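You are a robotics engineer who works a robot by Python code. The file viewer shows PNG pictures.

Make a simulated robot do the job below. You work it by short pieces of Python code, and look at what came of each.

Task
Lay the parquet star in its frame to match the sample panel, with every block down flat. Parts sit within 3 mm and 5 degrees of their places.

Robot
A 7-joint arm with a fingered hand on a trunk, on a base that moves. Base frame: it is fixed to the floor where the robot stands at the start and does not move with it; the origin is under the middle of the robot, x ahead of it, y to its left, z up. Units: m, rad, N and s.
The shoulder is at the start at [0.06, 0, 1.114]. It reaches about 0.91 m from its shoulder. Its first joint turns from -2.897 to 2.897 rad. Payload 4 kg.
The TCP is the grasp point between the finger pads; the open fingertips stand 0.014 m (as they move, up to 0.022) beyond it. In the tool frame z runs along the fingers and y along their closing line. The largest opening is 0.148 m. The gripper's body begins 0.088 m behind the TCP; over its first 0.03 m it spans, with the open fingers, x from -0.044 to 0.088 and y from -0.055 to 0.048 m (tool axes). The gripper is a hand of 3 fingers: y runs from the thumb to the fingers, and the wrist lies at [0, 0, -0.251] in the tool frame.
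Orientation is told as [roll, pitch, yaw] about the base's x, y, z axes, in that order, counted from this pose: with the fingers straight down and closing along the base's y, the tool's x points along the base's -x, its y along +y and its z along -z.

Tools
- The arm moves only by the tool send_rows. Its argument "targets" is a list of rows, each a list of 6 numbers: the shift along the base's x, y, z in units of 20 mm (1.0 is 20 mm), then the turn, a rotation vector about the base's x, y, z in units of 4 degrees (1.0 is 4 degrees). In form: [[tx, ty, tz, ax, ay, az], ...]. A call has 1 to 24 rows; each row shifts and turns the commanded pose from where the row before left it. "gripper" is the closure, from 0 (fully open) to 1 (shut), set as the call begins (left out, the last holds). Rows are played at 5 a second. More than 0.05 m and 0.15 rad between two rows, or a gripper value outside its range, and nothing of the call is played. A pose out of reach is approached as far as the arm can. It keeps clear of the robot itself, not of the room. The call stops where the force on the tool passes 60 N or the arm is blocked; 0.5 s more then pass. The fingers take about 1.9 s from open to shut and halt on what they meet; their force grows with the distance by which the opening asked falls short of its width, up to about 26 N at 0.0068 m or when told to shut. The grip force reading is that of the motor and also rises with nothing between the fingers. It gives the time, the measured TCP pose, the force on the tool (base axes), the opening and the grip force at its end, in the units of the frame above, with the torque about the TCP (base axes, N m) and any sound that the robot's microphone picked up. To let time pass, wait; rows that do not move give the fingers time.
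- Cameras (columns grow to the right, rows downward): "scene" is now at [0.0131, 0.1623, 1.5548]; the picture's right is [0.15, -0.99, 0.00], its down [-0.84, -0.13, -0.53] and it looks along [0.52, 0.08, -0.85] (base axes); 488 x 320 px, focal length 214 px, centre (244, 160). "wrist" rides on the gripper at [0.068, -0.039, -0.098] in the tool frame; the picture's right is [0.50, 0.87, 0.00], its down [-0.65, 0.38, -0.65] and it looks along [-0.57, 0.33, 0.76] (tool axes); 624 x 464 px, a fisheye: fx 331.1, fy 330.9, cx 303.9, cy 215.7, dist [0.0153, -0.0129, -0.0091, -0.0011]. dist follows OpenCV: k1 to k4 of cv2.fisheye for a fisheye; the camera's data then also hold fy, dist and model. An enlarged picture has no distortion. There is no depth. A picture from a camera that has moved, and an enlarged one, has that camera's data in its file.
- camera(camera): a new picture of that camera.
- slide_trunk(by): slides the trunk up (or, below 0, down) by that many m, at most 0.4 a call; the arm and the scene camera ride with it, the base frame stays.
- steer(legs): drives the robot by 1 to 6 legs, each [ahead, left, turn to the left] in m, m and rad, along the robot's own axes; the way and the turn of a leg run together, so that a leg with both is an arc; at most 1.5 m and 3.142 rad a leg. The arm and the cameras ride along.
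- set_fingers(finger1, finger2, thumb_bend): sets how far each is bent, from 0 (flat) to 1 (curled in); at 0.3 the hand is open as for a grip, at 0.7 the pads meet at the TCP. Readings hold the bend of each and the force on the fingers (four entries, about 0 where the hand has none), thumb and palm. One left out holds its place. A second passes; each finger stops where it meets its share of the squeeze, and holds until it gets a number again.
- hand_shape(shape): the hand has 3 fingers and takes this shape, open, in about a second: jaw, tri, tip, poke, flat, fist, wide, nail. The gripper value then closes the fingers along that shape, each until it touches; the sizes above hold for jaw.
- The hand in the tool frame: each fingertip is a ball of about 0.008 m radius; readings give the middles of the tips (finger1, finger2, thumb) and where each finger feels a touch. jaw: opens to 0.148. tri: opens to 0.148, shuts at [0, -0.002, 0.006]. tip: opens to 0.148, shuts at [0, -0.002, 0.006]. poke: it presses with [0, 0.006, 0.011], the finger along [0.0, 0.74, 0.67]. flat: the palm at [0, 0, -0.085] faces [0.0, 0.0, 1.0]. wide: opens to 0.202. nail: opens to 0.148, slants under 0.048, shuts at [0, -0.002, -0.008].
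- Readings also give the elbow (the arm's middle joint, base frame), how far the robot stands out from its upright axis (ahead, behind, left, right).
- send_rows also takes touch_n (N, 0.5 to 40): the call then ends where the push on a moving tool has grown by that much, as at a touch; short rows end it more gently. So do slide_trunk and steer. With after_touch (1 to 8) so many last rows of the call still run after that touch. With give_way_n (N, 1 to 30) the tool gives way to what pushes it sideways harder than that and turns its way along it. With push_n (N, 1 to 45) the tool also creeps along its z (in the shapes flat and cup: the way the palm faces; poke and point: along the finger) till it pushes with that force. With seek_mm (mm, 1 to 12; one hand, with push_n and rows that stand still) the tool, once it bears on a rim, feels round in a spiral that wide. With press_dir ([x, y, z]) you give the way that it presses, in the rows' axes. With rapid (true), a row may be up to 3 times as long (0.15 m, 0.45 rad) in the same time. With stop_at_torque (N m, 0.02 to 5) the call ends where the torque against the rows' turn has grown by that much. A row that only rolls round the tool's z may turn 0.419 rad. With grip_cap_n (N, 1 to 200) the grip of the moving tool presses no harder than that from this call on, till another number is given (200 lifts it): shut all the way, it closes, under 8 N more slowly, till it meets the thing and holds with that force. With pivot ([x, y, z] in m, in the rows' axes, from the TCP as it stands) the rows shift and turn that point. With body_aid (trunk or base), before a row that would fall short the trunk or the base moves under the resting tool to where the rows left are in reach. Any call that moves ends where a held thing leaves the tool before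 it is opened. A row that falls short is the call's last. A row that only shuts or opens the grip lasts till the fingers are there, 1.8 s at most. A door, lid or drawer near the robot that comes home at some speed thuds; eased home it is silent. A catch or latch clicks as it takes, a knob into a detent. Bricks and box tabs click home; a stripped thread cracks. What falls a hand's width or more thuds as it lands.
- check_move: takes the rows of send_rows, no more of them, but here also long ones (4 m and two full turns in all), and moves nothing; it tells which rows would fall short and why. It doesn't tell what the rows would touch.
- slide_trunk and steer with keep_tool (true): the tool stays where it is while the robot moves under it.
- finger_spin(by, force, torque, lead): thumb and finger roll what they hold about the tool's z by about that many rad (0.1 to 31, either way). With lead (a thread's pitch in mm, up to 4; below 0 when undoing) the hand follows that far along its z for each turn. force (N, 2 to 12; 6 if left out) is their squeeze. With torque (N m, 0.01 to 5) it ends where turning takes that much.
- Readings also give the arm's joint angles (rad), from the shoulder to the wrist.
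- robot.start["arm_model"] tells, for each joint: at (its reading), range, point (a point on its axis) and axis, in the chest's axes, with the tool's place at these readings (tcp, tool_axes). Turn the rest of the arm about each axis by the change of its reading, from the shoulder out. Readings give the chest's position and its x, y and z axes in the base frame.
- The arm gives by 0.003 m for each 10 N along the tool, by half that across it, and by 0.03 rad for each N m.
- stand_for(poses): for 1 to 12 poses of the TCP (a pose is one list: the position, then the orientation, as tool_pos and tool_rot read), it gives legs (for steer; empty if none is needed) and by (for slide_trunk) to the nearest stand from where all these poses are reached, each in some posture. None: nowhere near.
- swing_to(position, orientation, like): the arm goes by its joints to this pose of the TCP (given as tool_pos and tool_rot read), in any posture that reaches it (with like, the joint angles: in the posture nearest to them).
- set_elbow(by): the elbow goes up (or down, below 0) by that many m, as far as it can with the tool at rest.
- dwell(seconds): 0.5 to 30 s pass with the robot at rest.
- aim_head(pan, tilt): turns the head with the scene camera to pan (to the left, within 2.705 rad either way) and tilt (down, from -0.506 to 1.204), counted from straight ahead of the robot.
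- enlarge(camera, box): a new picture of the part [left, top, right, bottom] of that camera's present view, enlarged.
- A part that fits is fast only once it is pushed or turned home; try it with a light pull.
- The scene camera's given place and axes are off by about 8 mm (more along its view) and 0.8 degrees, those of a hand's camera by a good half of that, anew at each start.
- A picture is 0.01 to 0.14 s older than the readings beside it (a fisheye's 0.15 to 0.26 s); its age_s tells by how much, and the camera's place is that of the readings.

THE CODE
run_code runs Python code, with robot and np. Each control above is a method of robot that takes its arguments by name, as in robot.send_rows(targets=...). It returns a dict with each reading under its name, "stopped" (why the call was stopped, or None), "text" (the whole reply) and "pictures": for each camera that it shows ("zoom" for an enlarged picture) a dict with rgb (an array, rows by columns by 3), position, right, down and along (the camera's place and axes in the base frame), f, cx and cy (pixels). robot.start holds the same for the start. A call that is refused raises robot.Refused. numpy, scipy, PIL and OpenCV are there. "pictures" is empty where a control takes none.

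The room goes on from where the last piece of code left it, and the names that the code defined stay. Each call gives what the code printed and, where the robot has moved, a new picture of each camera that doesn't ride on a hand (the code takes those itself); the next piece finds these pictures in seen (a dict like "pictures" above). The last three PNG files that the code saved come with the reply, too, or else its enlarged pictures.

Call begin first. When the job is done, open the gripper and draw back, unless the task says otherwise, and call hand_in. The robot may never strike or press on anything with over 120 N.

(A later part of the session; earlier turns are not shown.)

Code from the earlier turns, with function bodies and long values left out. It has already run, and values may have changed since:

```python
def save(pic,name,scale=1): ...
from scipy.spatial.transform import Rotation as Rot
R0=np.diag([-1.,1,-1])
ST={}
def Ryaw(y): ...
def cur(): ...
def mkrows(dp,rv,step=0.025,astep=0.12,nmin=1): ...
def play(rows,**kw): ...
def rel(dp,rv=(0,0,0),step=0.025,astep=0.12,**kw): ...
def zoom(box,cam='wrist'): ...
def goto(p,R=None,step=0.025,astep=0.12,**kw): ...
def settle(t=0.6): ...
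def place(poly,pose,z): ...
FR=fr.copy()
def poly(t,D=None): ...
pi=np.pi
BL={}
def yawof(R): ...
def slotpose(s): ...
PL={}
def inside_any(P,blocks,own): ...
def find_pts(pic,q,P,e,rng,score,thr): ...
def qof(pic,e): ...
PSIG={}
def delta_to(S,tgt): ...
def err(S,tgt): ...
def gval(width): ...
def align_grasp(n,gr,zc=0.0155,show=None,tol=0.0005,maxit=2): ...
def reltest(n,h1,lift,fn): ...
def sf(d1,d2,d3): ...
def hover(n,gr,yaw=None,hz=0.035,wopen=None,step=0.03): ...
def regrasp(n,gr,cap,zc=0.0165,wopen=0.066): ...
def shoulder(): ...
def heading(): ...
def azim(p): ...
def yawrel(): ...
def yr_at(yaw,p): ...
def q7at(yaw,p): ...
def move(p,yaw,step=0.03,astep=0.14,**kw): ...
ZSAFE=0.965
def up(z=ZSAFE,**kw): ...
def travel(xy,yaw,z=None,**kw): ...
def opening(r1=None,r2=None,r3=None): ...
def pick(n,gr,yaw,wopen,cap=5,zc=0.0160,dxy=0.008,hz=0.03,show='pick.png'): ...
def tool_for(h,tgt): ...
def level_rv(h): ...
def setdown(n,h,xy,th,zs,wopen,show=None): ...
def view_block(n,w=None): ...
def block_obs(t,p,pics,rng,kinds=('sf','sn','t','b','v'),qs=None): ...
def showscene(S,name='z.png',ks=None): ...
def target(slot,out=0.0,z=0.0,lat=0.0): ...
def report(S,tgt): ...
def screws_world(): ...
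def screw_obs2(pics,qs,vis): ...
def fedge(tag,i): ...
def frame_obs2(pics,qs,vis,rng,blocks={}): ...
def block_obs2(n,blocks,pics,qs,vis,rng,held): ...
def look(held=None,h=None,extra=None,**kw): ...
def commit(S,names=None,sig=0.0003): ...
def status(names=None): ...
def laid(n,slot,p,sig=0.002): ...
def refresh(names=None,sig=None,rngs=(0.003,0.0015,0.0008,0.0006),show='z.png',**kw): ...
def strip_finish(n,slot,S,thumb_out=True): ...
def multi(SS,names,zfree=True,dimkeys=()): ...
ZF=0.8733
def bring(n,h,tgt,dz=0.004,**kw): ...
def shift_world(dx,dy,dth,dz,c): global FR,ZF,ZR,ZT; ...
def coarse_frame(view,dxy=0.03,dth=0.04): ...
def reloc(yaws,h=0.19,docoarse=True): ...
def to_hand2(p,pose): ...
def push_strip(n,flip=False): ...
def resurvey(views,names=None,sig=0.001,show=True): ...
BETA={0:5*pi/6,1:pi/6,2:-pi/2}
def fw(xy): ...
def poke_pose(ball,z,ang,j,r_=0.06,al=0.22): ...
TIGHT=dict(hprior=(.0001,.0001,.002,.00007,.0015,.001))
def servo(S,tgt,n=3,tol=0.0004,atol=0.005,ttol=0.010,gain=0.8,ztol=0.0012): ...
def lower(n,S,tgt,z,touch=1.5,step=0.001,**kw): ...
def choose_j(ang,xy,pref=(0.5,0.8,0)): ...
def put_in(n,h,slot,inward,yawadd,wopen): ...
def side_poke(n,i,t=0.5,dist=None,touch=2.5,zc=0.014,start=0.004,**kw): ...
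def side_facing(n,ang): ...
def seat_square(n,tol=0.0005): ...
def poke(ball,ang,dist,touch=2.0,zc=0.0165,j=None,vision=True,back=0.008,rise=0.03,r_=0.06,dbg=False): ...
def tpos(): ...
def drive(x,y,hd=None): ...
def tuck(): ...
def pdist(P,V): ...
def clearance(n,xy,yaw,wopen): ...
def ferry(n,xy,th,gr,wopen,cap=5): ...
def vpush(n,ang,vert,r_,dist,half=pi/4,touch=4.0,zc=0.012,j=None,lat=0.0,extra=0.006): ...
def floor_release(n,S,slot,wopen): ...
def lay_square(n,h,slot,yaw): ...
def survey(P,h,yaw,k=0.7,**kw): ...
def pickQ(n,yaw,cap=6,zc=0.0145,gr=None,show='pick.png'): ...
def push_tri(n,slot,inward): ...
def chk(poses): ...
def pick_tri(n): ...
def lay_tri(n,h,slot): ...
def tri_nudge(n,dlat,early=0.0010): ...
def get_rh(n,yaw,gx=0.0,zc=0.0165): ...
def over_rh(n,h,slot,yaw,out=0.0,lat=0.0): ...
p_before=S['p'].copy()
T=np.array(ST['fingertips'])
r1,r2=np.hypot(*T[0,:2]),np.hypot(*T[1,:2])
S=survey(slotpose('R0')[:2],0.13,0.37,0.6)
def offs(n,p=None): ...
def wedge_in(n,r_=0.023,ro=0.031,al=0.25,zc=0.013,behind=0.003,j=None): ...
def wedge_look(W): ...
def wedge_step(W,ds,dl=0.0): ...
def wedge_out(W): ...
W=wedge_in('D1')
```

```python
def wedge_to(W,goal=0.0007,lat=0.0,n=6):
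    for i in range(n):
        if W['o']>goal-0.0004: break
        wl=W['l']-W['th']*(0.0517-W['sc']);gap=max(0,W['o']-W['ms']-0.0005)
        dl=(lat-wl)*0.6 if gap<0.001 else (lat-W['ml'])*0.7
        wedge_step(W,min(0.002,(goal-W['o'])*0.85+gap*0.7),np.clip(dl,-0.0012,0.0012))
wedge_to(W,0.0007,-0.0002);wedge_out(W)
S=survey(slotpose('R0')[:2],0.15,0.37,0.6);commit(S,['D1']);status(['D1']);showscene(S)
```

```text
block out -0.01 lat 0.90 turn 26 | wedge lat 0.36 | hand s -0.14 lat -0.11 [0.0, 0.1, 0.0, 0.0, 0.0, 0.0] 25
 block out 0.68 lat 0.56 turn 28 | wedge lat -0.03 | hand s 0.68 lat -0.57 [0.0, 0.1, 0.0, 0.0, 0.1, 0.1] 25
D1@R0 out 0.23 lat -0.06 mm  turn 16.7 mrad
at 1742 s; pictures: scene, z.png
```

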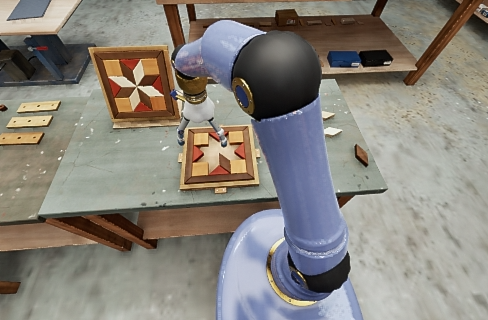

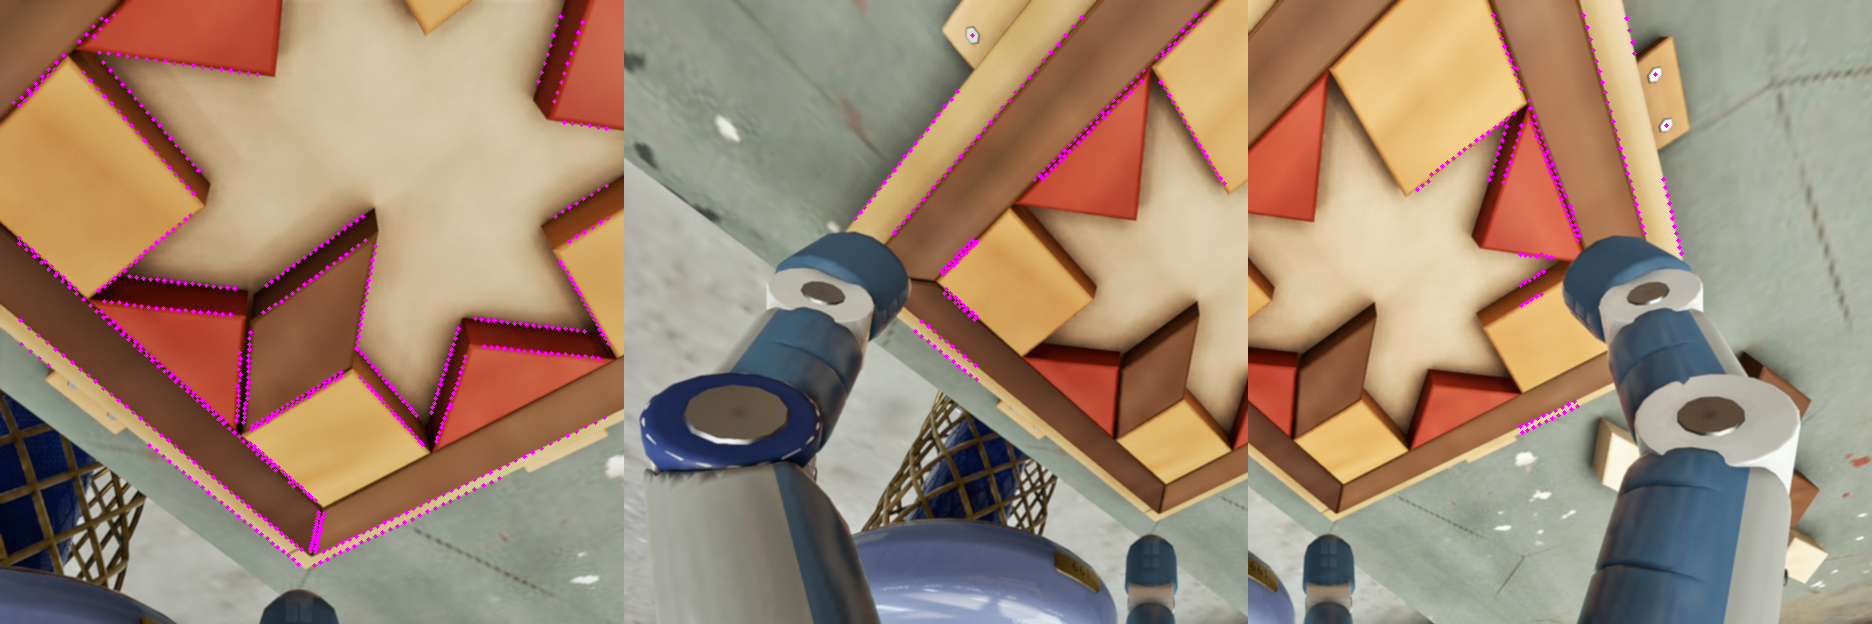

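```python
def down_rh(n,S,tgt,z=0.0128):
    e=S['p']-tgt;dz=ZF+z-S['p'][3]
    r=play(mkrows([0,0,dz+0.003],[0,0,0],0.002)+mkrows([0,0,-0.003],[0,0,0],0.001),touch_n=1.2)
    S=look(n,S['h'],hprior=(.0005,.0005,.01,.0003,.005,.005));t0=tgt.copy();t0[3]=ZF;report(S,t0);print(ST['finger forces'],ST['force'],ST['touch']);return S,r
def drop_rh(n,S,slot,wopen=0.064):
    pb=S['p'].copy();r=play([[0]*6]*2,gripper=gval(wopen));print(r['finger forces'],r.get('sound'))
    settle(0.5);save(zoom([180,50,430,300]),'y.png')
    laid(n,slot,pb,0.003);rel([0,0,0.03],step=0.006);yaw=yawof(cur()[1])
    S=survey(slotpose(slot)[:2],0.14,yaw,0.6);commit(S,[n]);print('before',(np.array(offs(n,pb))*1e3).round(2));status([n]);showscene(S);return S
h=get_rh('D2',0.06,gx=0.003)
S,tgt=over_rh('D2',h,'R2',1.94,out=0.0)
S,r=down_rh('D2',S,tgt);showscene(S)
```

```text
D2 seen [0.8568 0.6442 0.0613 0.8613] (102, 0.26, 0.99)
 pre [x 4.09 y -0.95 z -22.50 mm | th 0.1 rx -0.3 ry 0.6 mrad] (97, 0.35, 0.94)
 pre [x 3.07 y -1.83 z -22.34 mm | th -0.0 rx -1.8 ry -0.3 mrad] (101, 0.32, 0.92)
 held [x 2.60 y -2.71 z -22.05 mm | th 21.6 rx 14.9 ry -5.6 mrad] (80, 0.28, 1.0) [2.7, 4.1, 0.0, 0.0, 5.8, 0.0] 0.0423
{'tool_pos': [0.855, 0.6465, 0.8954], 'tool_rot': [0.001, 0.001, 0.062], 'force': [-0.4, -0.8, -0.8], 'gripper_width': 0.0423, 'grip_force': 4.9, 'bend': [0.6, 0.58, 0.59], 'finger forces': [2.7, 4.1, 0.0, 0.0, 5.8, 0.0], 'fingertips': [[0.0243, 0.0134, 0.0065], [-0.026, 0.0153, 0.0046], [0.0003, -0.0287, 0.0061]], 'touch': [[0.0213, 0.008, 0.0058], [-0.0235, 0.0102, 0.0046], [-0.0018, -0.0236, 0.006]]}
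dx 0.45 dy 0.53 dz 1.63 | th 7.0 rx -10.2 ry 13.0 [x 2.48 y -2.85 z -22.26 mm | th 30.3 rx 13.8 ry 5.4 mrad] (345, 0.16) (71, 0.35) sd [0.21 0.19 0.15]
dx 0.57 dy -0.24 dz 1.31 | th 6.4 rx -1.8 ry 4.8 [x 2.47 y -2.85 z -22.26 mm | th 30.4 rx 13.8 ry 5.4 mrad] (342, 0.15) (71, 0.35) sd [0.21 0.19 0.15]
dx 0.57 dy -0.38 dz 0.93 | th -1.3 rx -1.9 ry 4.6 [x 2.47 y -2.85 z -22.26 mm | th 30.3 rx 13.7 ry 5.4 mrad] (348, 0.14) (71, 0.36) sd [0.21 0.19 0.15]
dx 0.61 dy 0.61 dz 1.55 | th -1.1 rx -2.2 ry 4.9 [x 2.48 y -2.86 z -22.26 mm | th 30.4 rx 13.7 ry 5.5 mrad] (349, 0.14) (71, 0.33) sd [0.21 0.19 0.15]
[('sf', 0, 8), ('sf', 1, 9), ('sn', 2, 15), ('b', 2, 17), ('v', 2, 6), ('sf', 3, 16)]
dx 1.09 dy -0.26 dz 13.54 | th -0.8 rx -3.5 ry 4.2 [x 2.29 y -2.86 z -22.17 mm | th 32.6 rx 14.6 ry 7.0 mrad] (320, 0.18) (70, 0.37) sd [0.21 0.19 0.15]
[2.0, 4.3, 0.0, 0.0, 5.9, 0.0] [-0.1, -0.2, 0.1] [[0.0222, 0.0069, 0.0055], [-0.023, 0.01, 0.006], [-0.0017, -0.0243, 0.0064]]
at 1770 s; pictures: scene, pick.png, z.png
```

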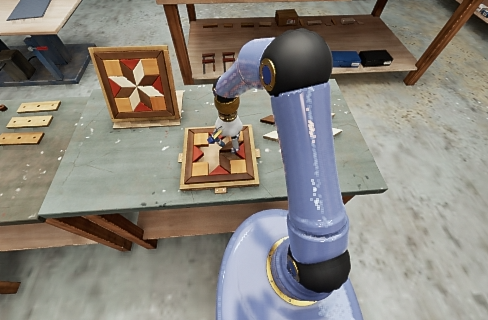

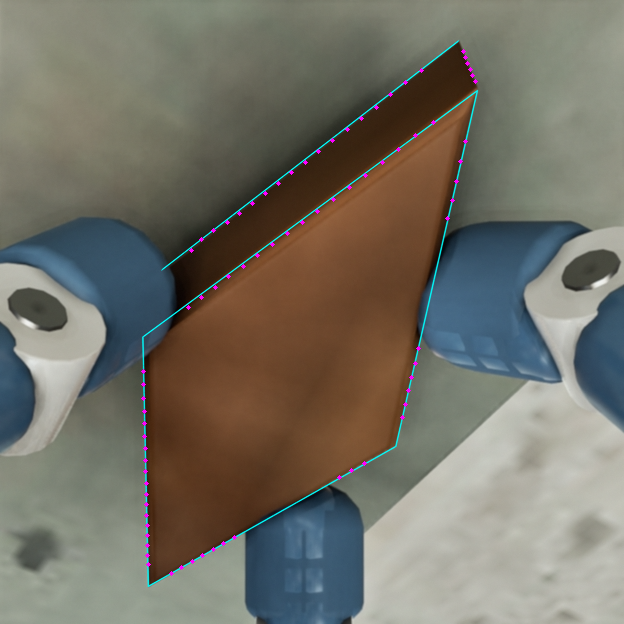

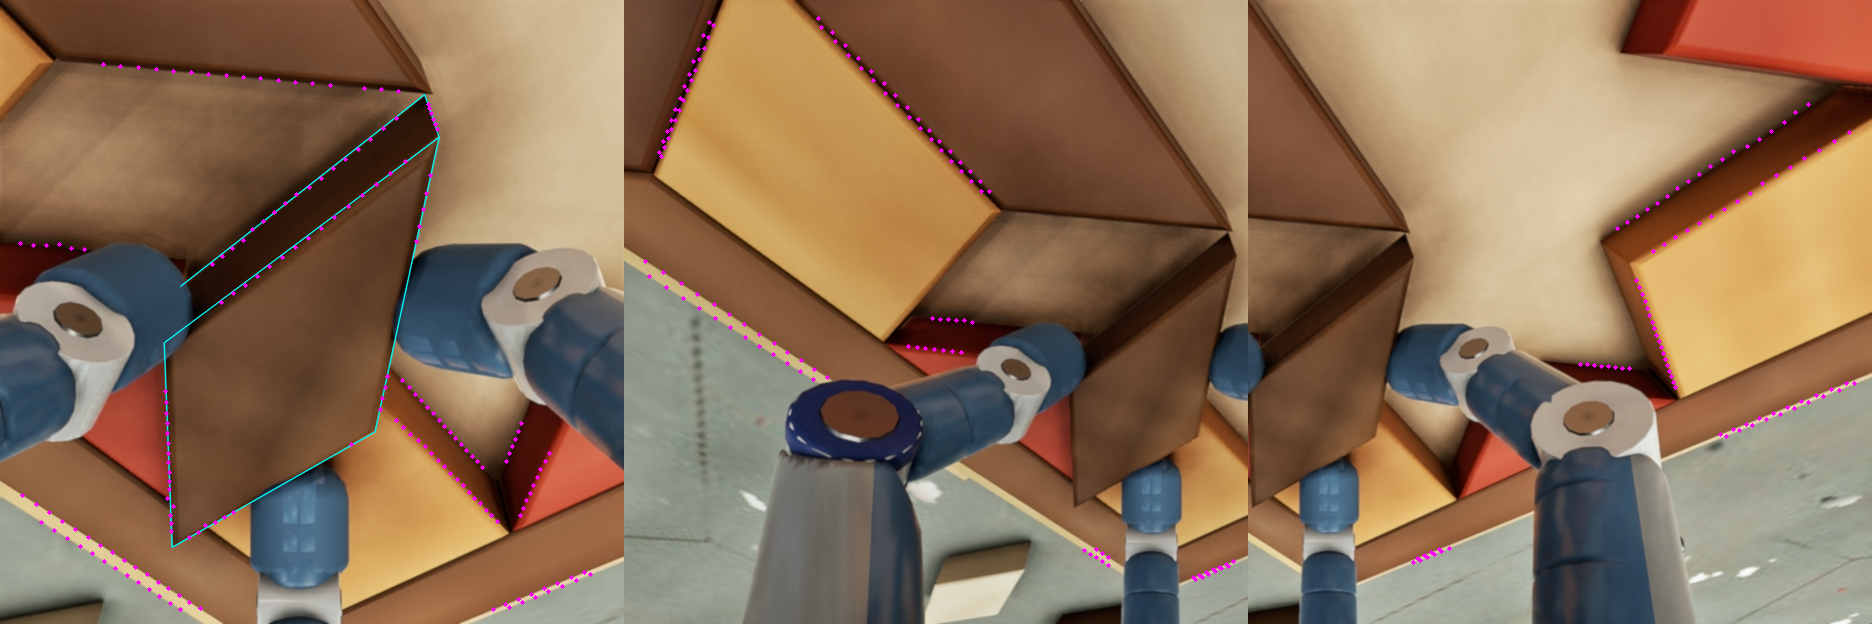

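```python
rel([-0.001,0.0001,-0.001],step=0.001,touch_n=1.2);S=look('D2',S['h'],**TIGHT);t0=tgt.copy();t0[3]=ZF;report(S,t0);print(ST['finger forces'])
S=drop_rh('D2',S,'R2')
```

```text
dx -0.17 dy 0.13 dz 12.72 | th -0.5 rx -3.6 ry 5.0 [x 2.34 y -2.89 z -22.09 mm | th 32.5 rx 15.0 ry 6.8 mrad] (319, 0.18) (69, 0.59) sd [0.21 0.19 0.15]
[1.9, 4.3, 0.0, 0.1, 5.8, 0.0]
[0.0, 0.1, 0.1, 0.1, 0.0, 0.0] None
before [ 0.18  0.11 -0.48]
D2@R2 out 0.01 lat -0.23 mm  turn 6.7 mrad
at 1778 s; pictures: scene, y.png, z.png
```

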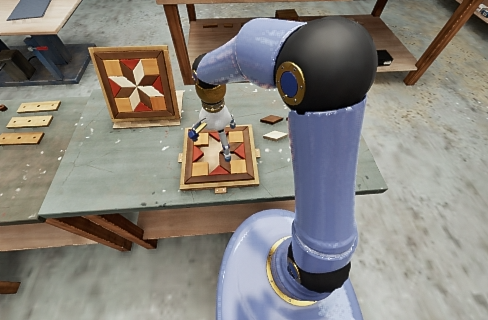

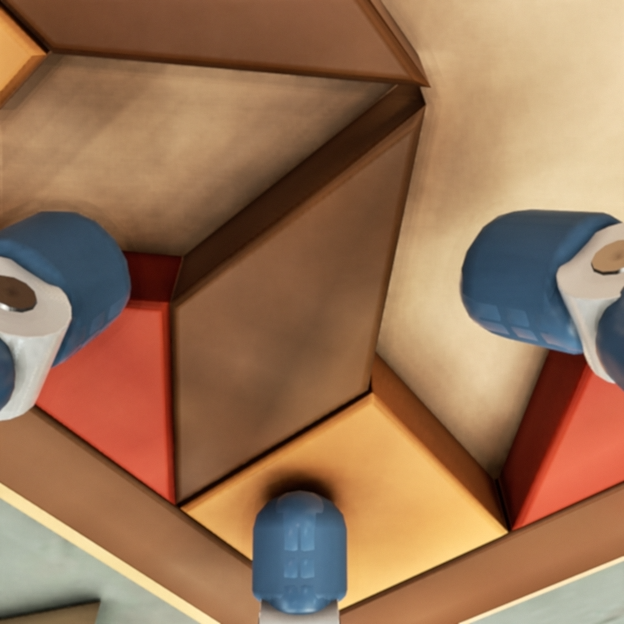

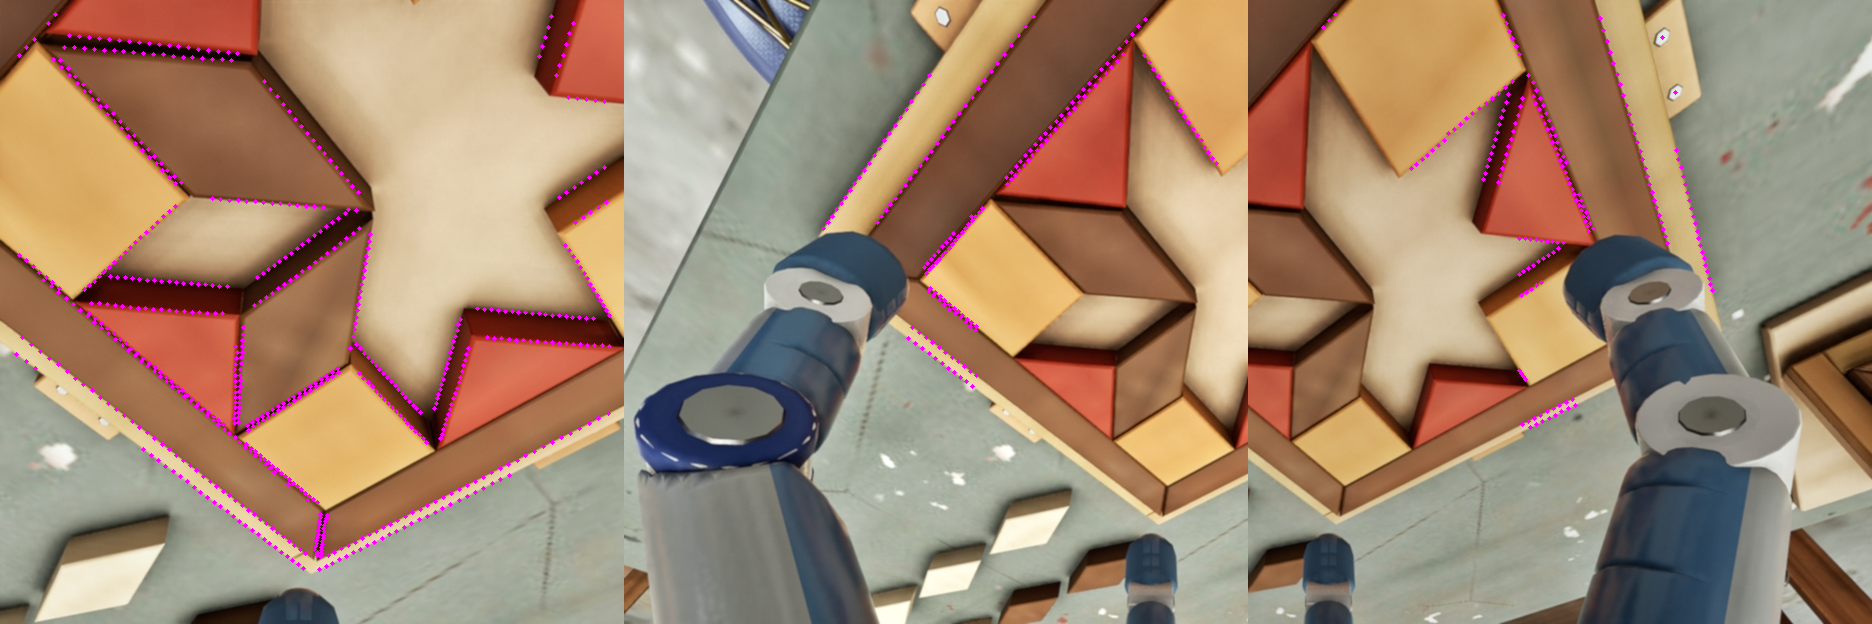

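```python
def trim(n,S,tgt,z=0.0126,tol=0.00045,k=3):
    t0=tgt.copy();t0[3]=ZF
    for i in range(k):
        e=S['p']-t0;dz=min(0,z-e[3]) if e[3]>z+0.0005 else 0
        if np.hypot(e[0],e[1])<tol and dz==0: break
        d=-e[:2]*0.85 if np.hypot(e[0],e[1])>=tol else np.zeros(2)
        r=rel([d[0],d[1],dz],step=0.001,touch_n=1.2);S=look(n,S['h'],**TIGHT);report(S,t0);print(ST['finger forces'],ST['force'])
        if r['stopped']: break
    return S
h=get_rh('D4',1.575,gx=0.003)
S,tgt=over_rh('D4',h,'R4',3.51,out=0.0003,lat=-0.0002)
S,r=down_rh('D4',S,tgt);assert S['p'][3]-ZF<0.0145
S=trim('D4',S,tgt)
S=drop_rh('D4',S,'R4')
```

```text
D4 seen [ 0.6426  0.3296 -1.5679  0.8615] (102, 0.22, 1.0)
 pre [x 3.18 y -3.03 z -22.30 mm | th 2.3 rx 4.2 ry -5.6 mrad] (100, 0.18, 0.99)
 pre [x 3.47 y -1.73 z -22.77 mm | th 2.6 rx 4.1 ry -6.2 mrad] (101, 0.28, 0.95)
 held [x 2.00 y -3.51 z -22.63 mm | th 16.1 rx 19.8 ry -18.8 mrad] (80, 0.32, 0.96) [2.5, 4.3, 0.0, 0.0, 5.9, 0.0] 0.0441
{'tool_pos': [0.6418, 0.3258, 0.8962], 'tool_rot': [-0.003, 0.005, 1.576], 'force': [0.5, -0.4, -0.2], 'gripper_width': 0.0441, 'grip_force': 5.2, 'bend': [0.6, 0.59, 0.58], 'finger forces': [2.5, 4.3, 0.0, 0.0, 5.9, 0.0], 'fingertips': [[0.0243, 0.013, 0.005], [-0.0247, 0.0133, 0.0049], [-0.0006, -0.0305, 0.006]], 'touch': [[0.0209, 0.007, 0.005], [-0.0235, 0.0089, 0.0052], [-0.0014, -0.0247, 0.0064]]}
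dx -1.78 dy 1.65 dz 2.56 | th 15.3 rx -32.0 ry 2.1 [x 1.80 y -3.61 z -22.55 mm | th 32.2 rx 30.3 ry -12.9 mrad] (377, 0.15) (73, 0.32) sd [0.18 0.19 0.15]
dx -0.81 dy -0.43 dz -0.92 | th 3.5 rx 2.7 ry -3.0 [x 1.79 y -3.62 z -22.55 mm | th 32.2 rx 30.4 ry -12.8 mrad] (369, 0.16) (73, 0.33) sd [0.18 0.19 0.14]
dx 0.64 dy 0.78 dz -0.98 | th 3.3 rx 3.0 ry -2.0 [x 1.79 y -3.62 z -22.55 mm | th 32.1 rx 30.4 ry -12.8 mrad] (374, 0.13) (73, 0.34) sd [0.18 0.19 0.14]
dx 0.45 dy -0.32 dz -0.49 | th -0.0 rx 3.2 ry -3.1 [x 1.71 y -3.63 z -22.65 mm | th 28.5 rx 29.5 ry -11.9 mrad] (375, 0.15) (73, 0.3) sd [0.18 0.19 0.14]
[('sf', 0, 8), ('sf', 1, 10), ('sn', 2, 15), ('b', 2, 18), ('v', 2, 6), ('sf', 3, 16)]
STOP stopped in row 7: the force on the tool changed by as much as was asked; the commanded pose now lies on the row's line, as far along as the tool got
dx 0.92 dy 0.13 dz 12.84 | th -5.7 rx 7.3 ry -4.5 [x 1.73 y -4.00 z -22.36 mm | th 23.1 rx 26.5 ry -9.0 mrad] (353, 0.17) (74, 0.59) sd [0.18 0.19 0.14]
[1.9, 5.0, 0.1, 0.0, 5.6, 0.0] [0.8, -0.2, 1.1] [[0.0218, 0.0071, 0.0061], [-0.0233, 0.0098, 0.0083], [-0.0022, -0.0253, 0.0061]]
dx 0.01 dy 0.12 dz 12.72 | th -0.9 rx 7.7 ry -4.3 [x 1.61 y -3.92 z -22.45 mm | th 27.4 rx 25.7 ry -8.7 mrad] (347, 0.16) (74, 0.44) sd [0.18 0.19 0.14]
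[1.9, 5.3, 0.0, 0.1, 5.8, 0.0] [-0.9, 0.0, 0.8]
[0.0, 0.4, 0.1, 0.0, 0.1, 0.0] None
before [ 0.25 -0.31 -0.9 ]
D4@R4 out -0.13 lat 0.47 mm  turn -5.5 mrad
at 1812 s; pictures: scene, pick.png, y.png, z.png
```

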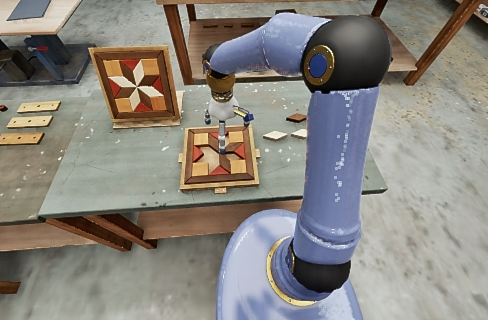

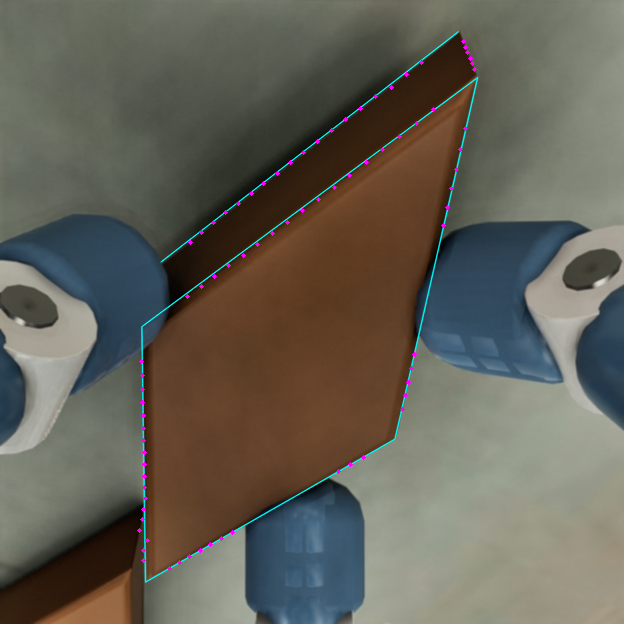

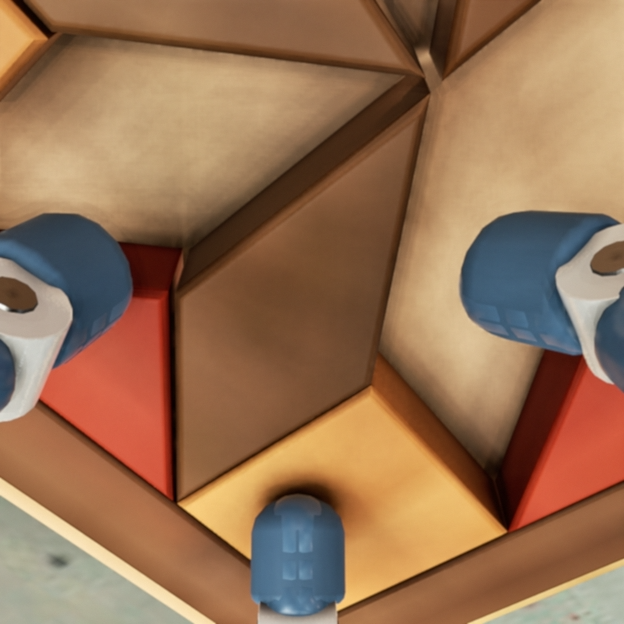

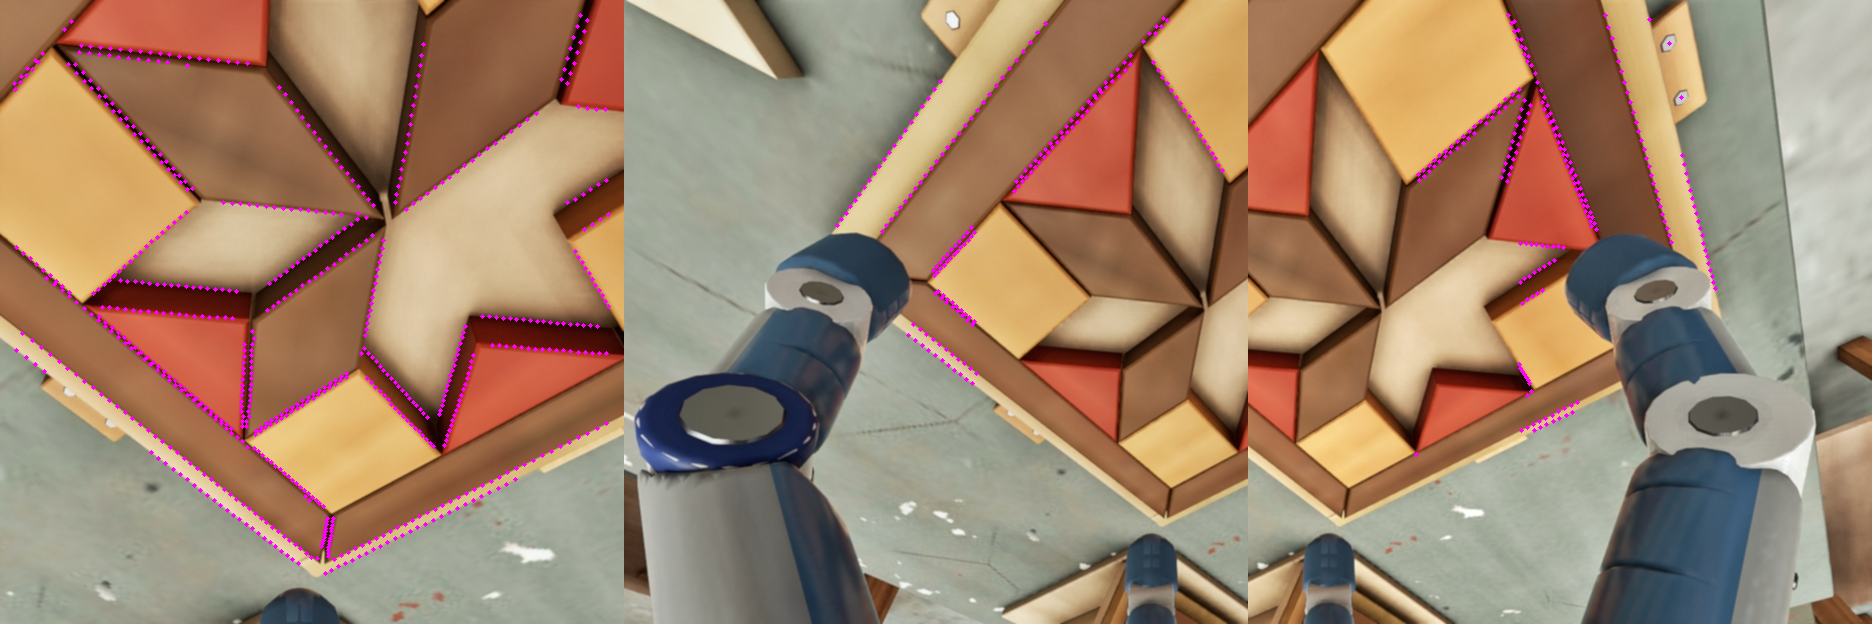

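```python
h=get_rh('D3',1.57,gx=-0.002)
S,tgt=over_rh('D3',h,'R6',1.94,out=0.0006,lat=0.0)
S,r=down_rh('D3',S,tgt);assert S['p'][3]-ZF<0.0145
S=trim('D3',S,tgt)
S=drop_rh('D3',S,'R6')
```

```text
D3 seen [ 0.6438  0.4424 -1.5726  0.8614] (96, 0.26, 0.98)
 pre [x -1.64 y -1.64 z -23.61 mm | th 3.1 rx -0.1 ry -0.2 mrad] (102, 0.25, 0.94)
 pre [x -2.63 y -1.87 z -23.14 mm | th 3.3 rx 0.3 ry -0.9 mrad] (102, 0.3, 0.93)
 held [x 0.22 y -3.48 z -22.86 mm | th -3.9 rx 30.5 ry -7.6 mrad] (82, 0.24, 0.96) [4.0, 3.0, 0.0, 0.0, 6.8, 0.0] 0.0424
{'tool_pos': [0.6417, 0.4451, 0.8961], 'tool_rot': [0.0, 0.0, 1.57], 'force': [-0.7, -0.4, -1.1], 'gripper_width': 0.0424, 'grip_force': 5.2, 'bend': [0.6, 0.6, 0.58], 'finger forces': [4.0, 3.0, 0.0, 0.0, 6.8, 0.0], 'fingertips': [[0.0231, 0.0139, 0.0062], [-0.0249, 0.0138, 0.0045], [0.0006, -0.0312, 0.0056]], 'touch': [[0.0211, 0.0081, 0.0061], [-0.0222, 0.0078, 0.005], [-0.0001, -0.0244, 0.0062]]}
dx -0.37 dy 1.08 dz 1.04 | th 0.7 rx -12.5 ry 47.3 [x 0.22 y -3.15 z -22.83 mm | th -3.3 rx 47.4 ry -5.4 mrad] (597, 0.24) (70, 0.35) sd [0.16 0.16 0.11]
dx 0.76 dy -0.99 dz 0.67 | th 1.7 rx -6.2 ry 13.1 [x 0.19 y -3.16 z -22.82 mm | th -2.5 rx 47.3 ry -5.5 mrad] (617, 0.2) (72, 0.31) sd [0.16 0.15 0.11]
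dx -0.52 dy 0.40 dz 1.04 | th 2.2 rx 2.0 ry 2.8 [x 0.19 y -3.16 z -22.81 mm | th -2.6 rx 47.3 ry -5.5 mrad] (599, 0.22) (71, 0.3) sd [0.16 0.16 0.12]
dx -0.60 dy 0.24 dz 0.69 | th 2.1 rx 2.1 ry 2.8 [x 0.18 y -3.17 z -22.80 mm | th -2.7 rx 47.3 ry -5.6 mrad] (597, 0.22) (72, 0.3) sd [0.16 0.16 0.12]
[('sf', 0, 9), ('sf', 1, 9), ('sn', 2, 16), ('b', 2, 18), ('v', 2, 5), ('sf', 3, 15)]
dx -0.49 dy 1.08 dz 12.85 | th -0.3 rx 4.6 ry 1.1 [x 0.24 y -3.24 z -22.89 mm | th -5.2 rx 44.7 ry -7.9 mrad] (549, 0.19) (55, 0.42) sd [0.15 0.16 0.12]
[3.7, 3.1, 0.0, 0.1, 6.5, 0.0] [0.2, 0.3, -0.3] [[0.0211, 0.0092, 0.0063], [-0.0232, 0.0085, 0.0048], [0.0003, -0.0246, 0.0072]]
dx -0.68 dy -0.09 dz 12.52 | th 0.6 rx 4.7 ry 0.3 [x 0.21 y -3.22 z -22.89 mm | th -4.0 rx 44.4 ry -8.0 mrad] (549, 0.2) (54, 0.42) sd [0.15 0.16 0.12]
[3.8, 3.1, 0.1, 0.0, 6.5, 0.0] [0.2, 0.4, -0.7]
dx 0.78 dy -0.39 dz 12.60 | th 0.5 rx 4.3 ry 0.1 [x 0.21 y -3.23 z -22.87 mm | th -4.6 rx 44.3 ry -8.2 mrad] (560, 0.19) (54, 0.41) sd [0.15 0.16 0.12]
[3.8, 3.1, 0.0, 0.0, 6.4, 0.0] [0.0, 0.6, -0.5]
dx -0.51 dy -0.45 dz 12.15 | th 0.8 rx 5.4 ry -0.0 [x 0.23 y -3.23 z -22.87 mm | th -3.7 rx 44.0 ry -8.2 mrad] (553, 0.2) (51, 0.41) sd [0.15 0.16 0.12]
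[3.8, 3.1, 0.0, 0.0, 6.4, 0.0] [-0.5, -0.7, 0.1]
[0.5, 0.0, 0.0, 0.1, 0.0, 0.0] None
before [ 0.84 -0.64  0.83]
D3@R6 out 1.33 lat -0.75 mm  turn -1.7 mrad
at 1848 s; pictures: scene, pick.png, y.png, z.png
```

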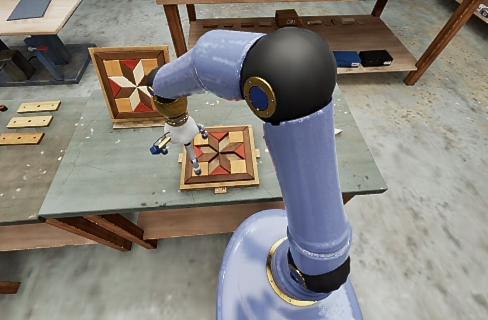

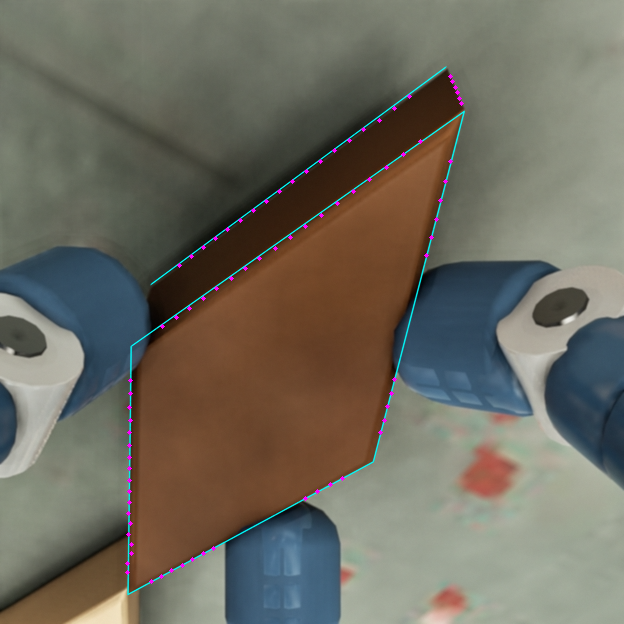

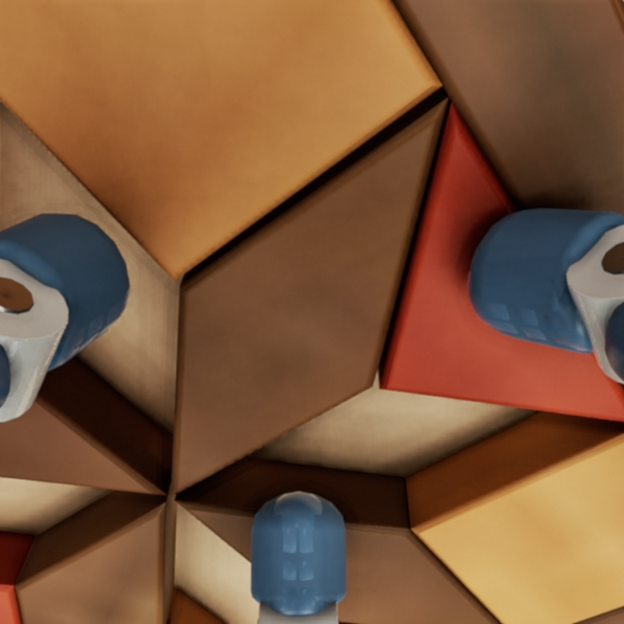

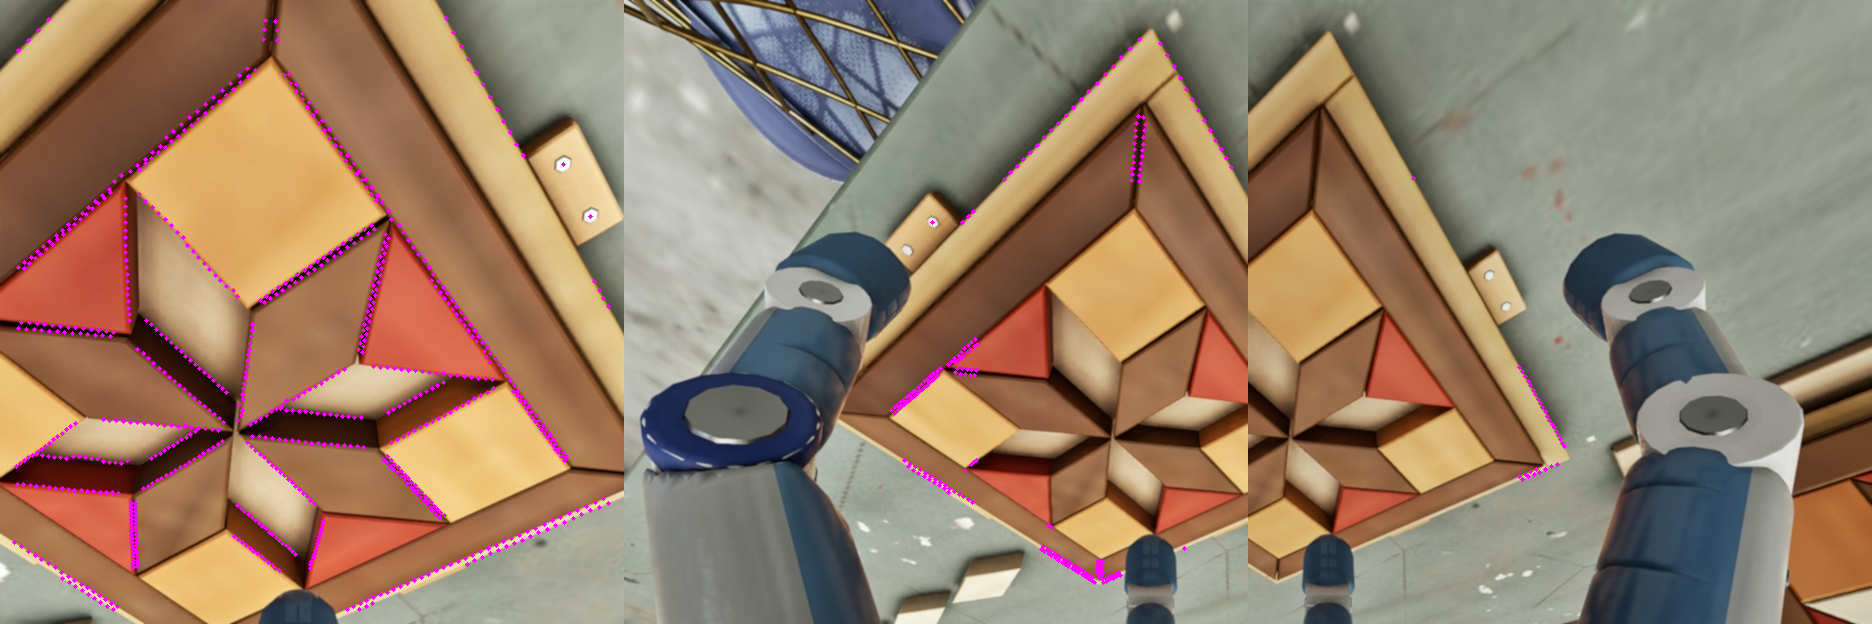

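```python
from scipy.optimize import minimize
def hole(slot,p=None,verbose=True):
    """gaps of a rhombus at pose p to its four neighbours' walls; best pose"""
    k=int(slot[1]);s=slotpose(slot);inv={v:n for n,v in PL.items()}
    V0=place(poly('R'),s,0)[:,:2];walls=[]
    for i in range(4):
        A,B_=V0[i],V0[(i+1)%4];m=(A+B_)/2;e=(B_-A)/np.linalg.norm(B_-A);best=(9,)
        for n in PL:
            if PL[n]==slot: continue
            U=place(poly(BL[n][0]),BL[n][1],0)[:,:2]
            for j in range(len(U)):
                d=np.linalg.norm((U[j]+U[(j+1)%len(U)])/2-m)
                if d<best[0]: best=(d,n,U[j],U[(j+1)%len(U)])
        walls.append(best[1:] if best[0]<0.008 else None)
    def gaps(p):
        V=place(poly('R'),p,0)[:,:2];G=[]
        for i,wl in enumerate(walls):
            if wl is None: G.append([0.003,0.003]);continue
            n,A,B_=wl;e=(B_-A)/np.linalg.norm(B_-A);no=np.array([e[1],-e[0]]);G.append([(V[i]-A)@no,(V[(i+1)%4]-A)@no])
        return np.array(G)
    P=lambda x:s+np.r_[x[0]*1e-3,x[1]*1e-3,x[2]*0.02,0,0,0]
    x=minimize(lambda x:np.exp(-gaps(P(x))/0.0005).sum(),np.zeros(3),method='Nelder-Mead',options=dict(xatol=1e-3,fatol=1e-5,initial_simplex=np.vstack([np.zeros(3),np.eye(3)*0.5]))).x;pb=P(x)
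    u=s[:2]-FR[:2];u/=np.linalg.norm(u);d=pb[:2]-s[:2]
    if verbose:
        G=gaps(pb if p is None else p);print(slot,'best out %.2f lat %.2f turn %.0f'%(d@u*1e3,d@[-u[1],u[0]]*1e3,(pb[2]-s[2])*1e3),' gaps',{(w[0] if w else i):(g*1e3).round(1).tolist() for i,(w,g) in enumerate(zip(walls,G))})
    return pb,gaps
VIEWS=[(FR[:2],0.18,3.5,0.62),(FR[:2],0.18,1.9,0.62),(FR[:2],0.18,0.2,0.62)]
SS=resurvey(VIEWS,sig=0.0006)
for s_ in ('R1','R3','R5','R7'): hole(s_)
```

```text
z 0.87333 {} [0.] 0.45
S1@S1 out 0.58 lat -0.57 mm  turn -0.8 mrad
S4@S3 out 1.48 lat 0.53 mm  turn -2.1 mrad
S2@S0 out 1.38 lat 0.16 mm  turn -2.0 mrad
S3@S2 out 0.64 lat -0.70 mm  turn -1.4 mrad
Q1@Q0 out 0.83 lat -0.29 mm  turn 10.7 mrad
Q2@Q1 out 0.57 lat -0.10 mm  turn 4.6 mrad
Q4@Q2 out 0.95 lat -0.15 mm  turn 1.3 mrad
T2@T2 out 0.50 lat -0.15 mm  turn -3.1 mrad
Q3@Q3 out 1.11 lat -0.29 mm  turn 1.6 mrad
T1@T0 out 0.66 lat -1.99 mm  turn 5.6 mrad
T3@T1 out 0.56 lat -0.51 mm  turn -0.9 mrad
T4@T3 out 0.39 lat -1.61 mm  turn 6.9 mrad
D1@R0 out 0.03 lat -0.43 mm  turn 11.1 mrad
D2@R2 out -0.06 lat -0.52 mm  turn 1.0 mrad
D4@R4 out -0.46 lat 0.47 mm  turn -4.8 mrad
D3@R6 out 0.87 lat -0.62 mm  turn -10.5 mrad
R1 best out 0.36 lat -0.50 turn 5  gaps {'T3': [0.8, 1.1], 'D2': [0.8, 1.0], 'D1': [1.1, 0.8], 'Q1': [1.1, 0.8]}
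R3 best out -0.19 lat -0.09 turn -1  gaps {'T2': [1.0, 1.2], 'D4': [1.0, 1.2], 'D2': [1.1, 1.0], 'Q2': [1.3, 1.0]}
R5 best out 0.24 lat -0.25 turn -10  gaps {'T4': [0.7, -0.2], 'D3': [0.8, 0.9], 'D4': [0.2, -0.1], 'Q4': [1.2, 0.6]}
R7 best out 0.03 lat -0.87 turn -2  gaps {'T1': [0.8, 0.4], 'D1': [1.3, 0.6], 'D3': [0.4, 0.9], 'Q3': [0.9, 0.7]}
at 1859 s; pictures: scene, s0.png, s1.png
```

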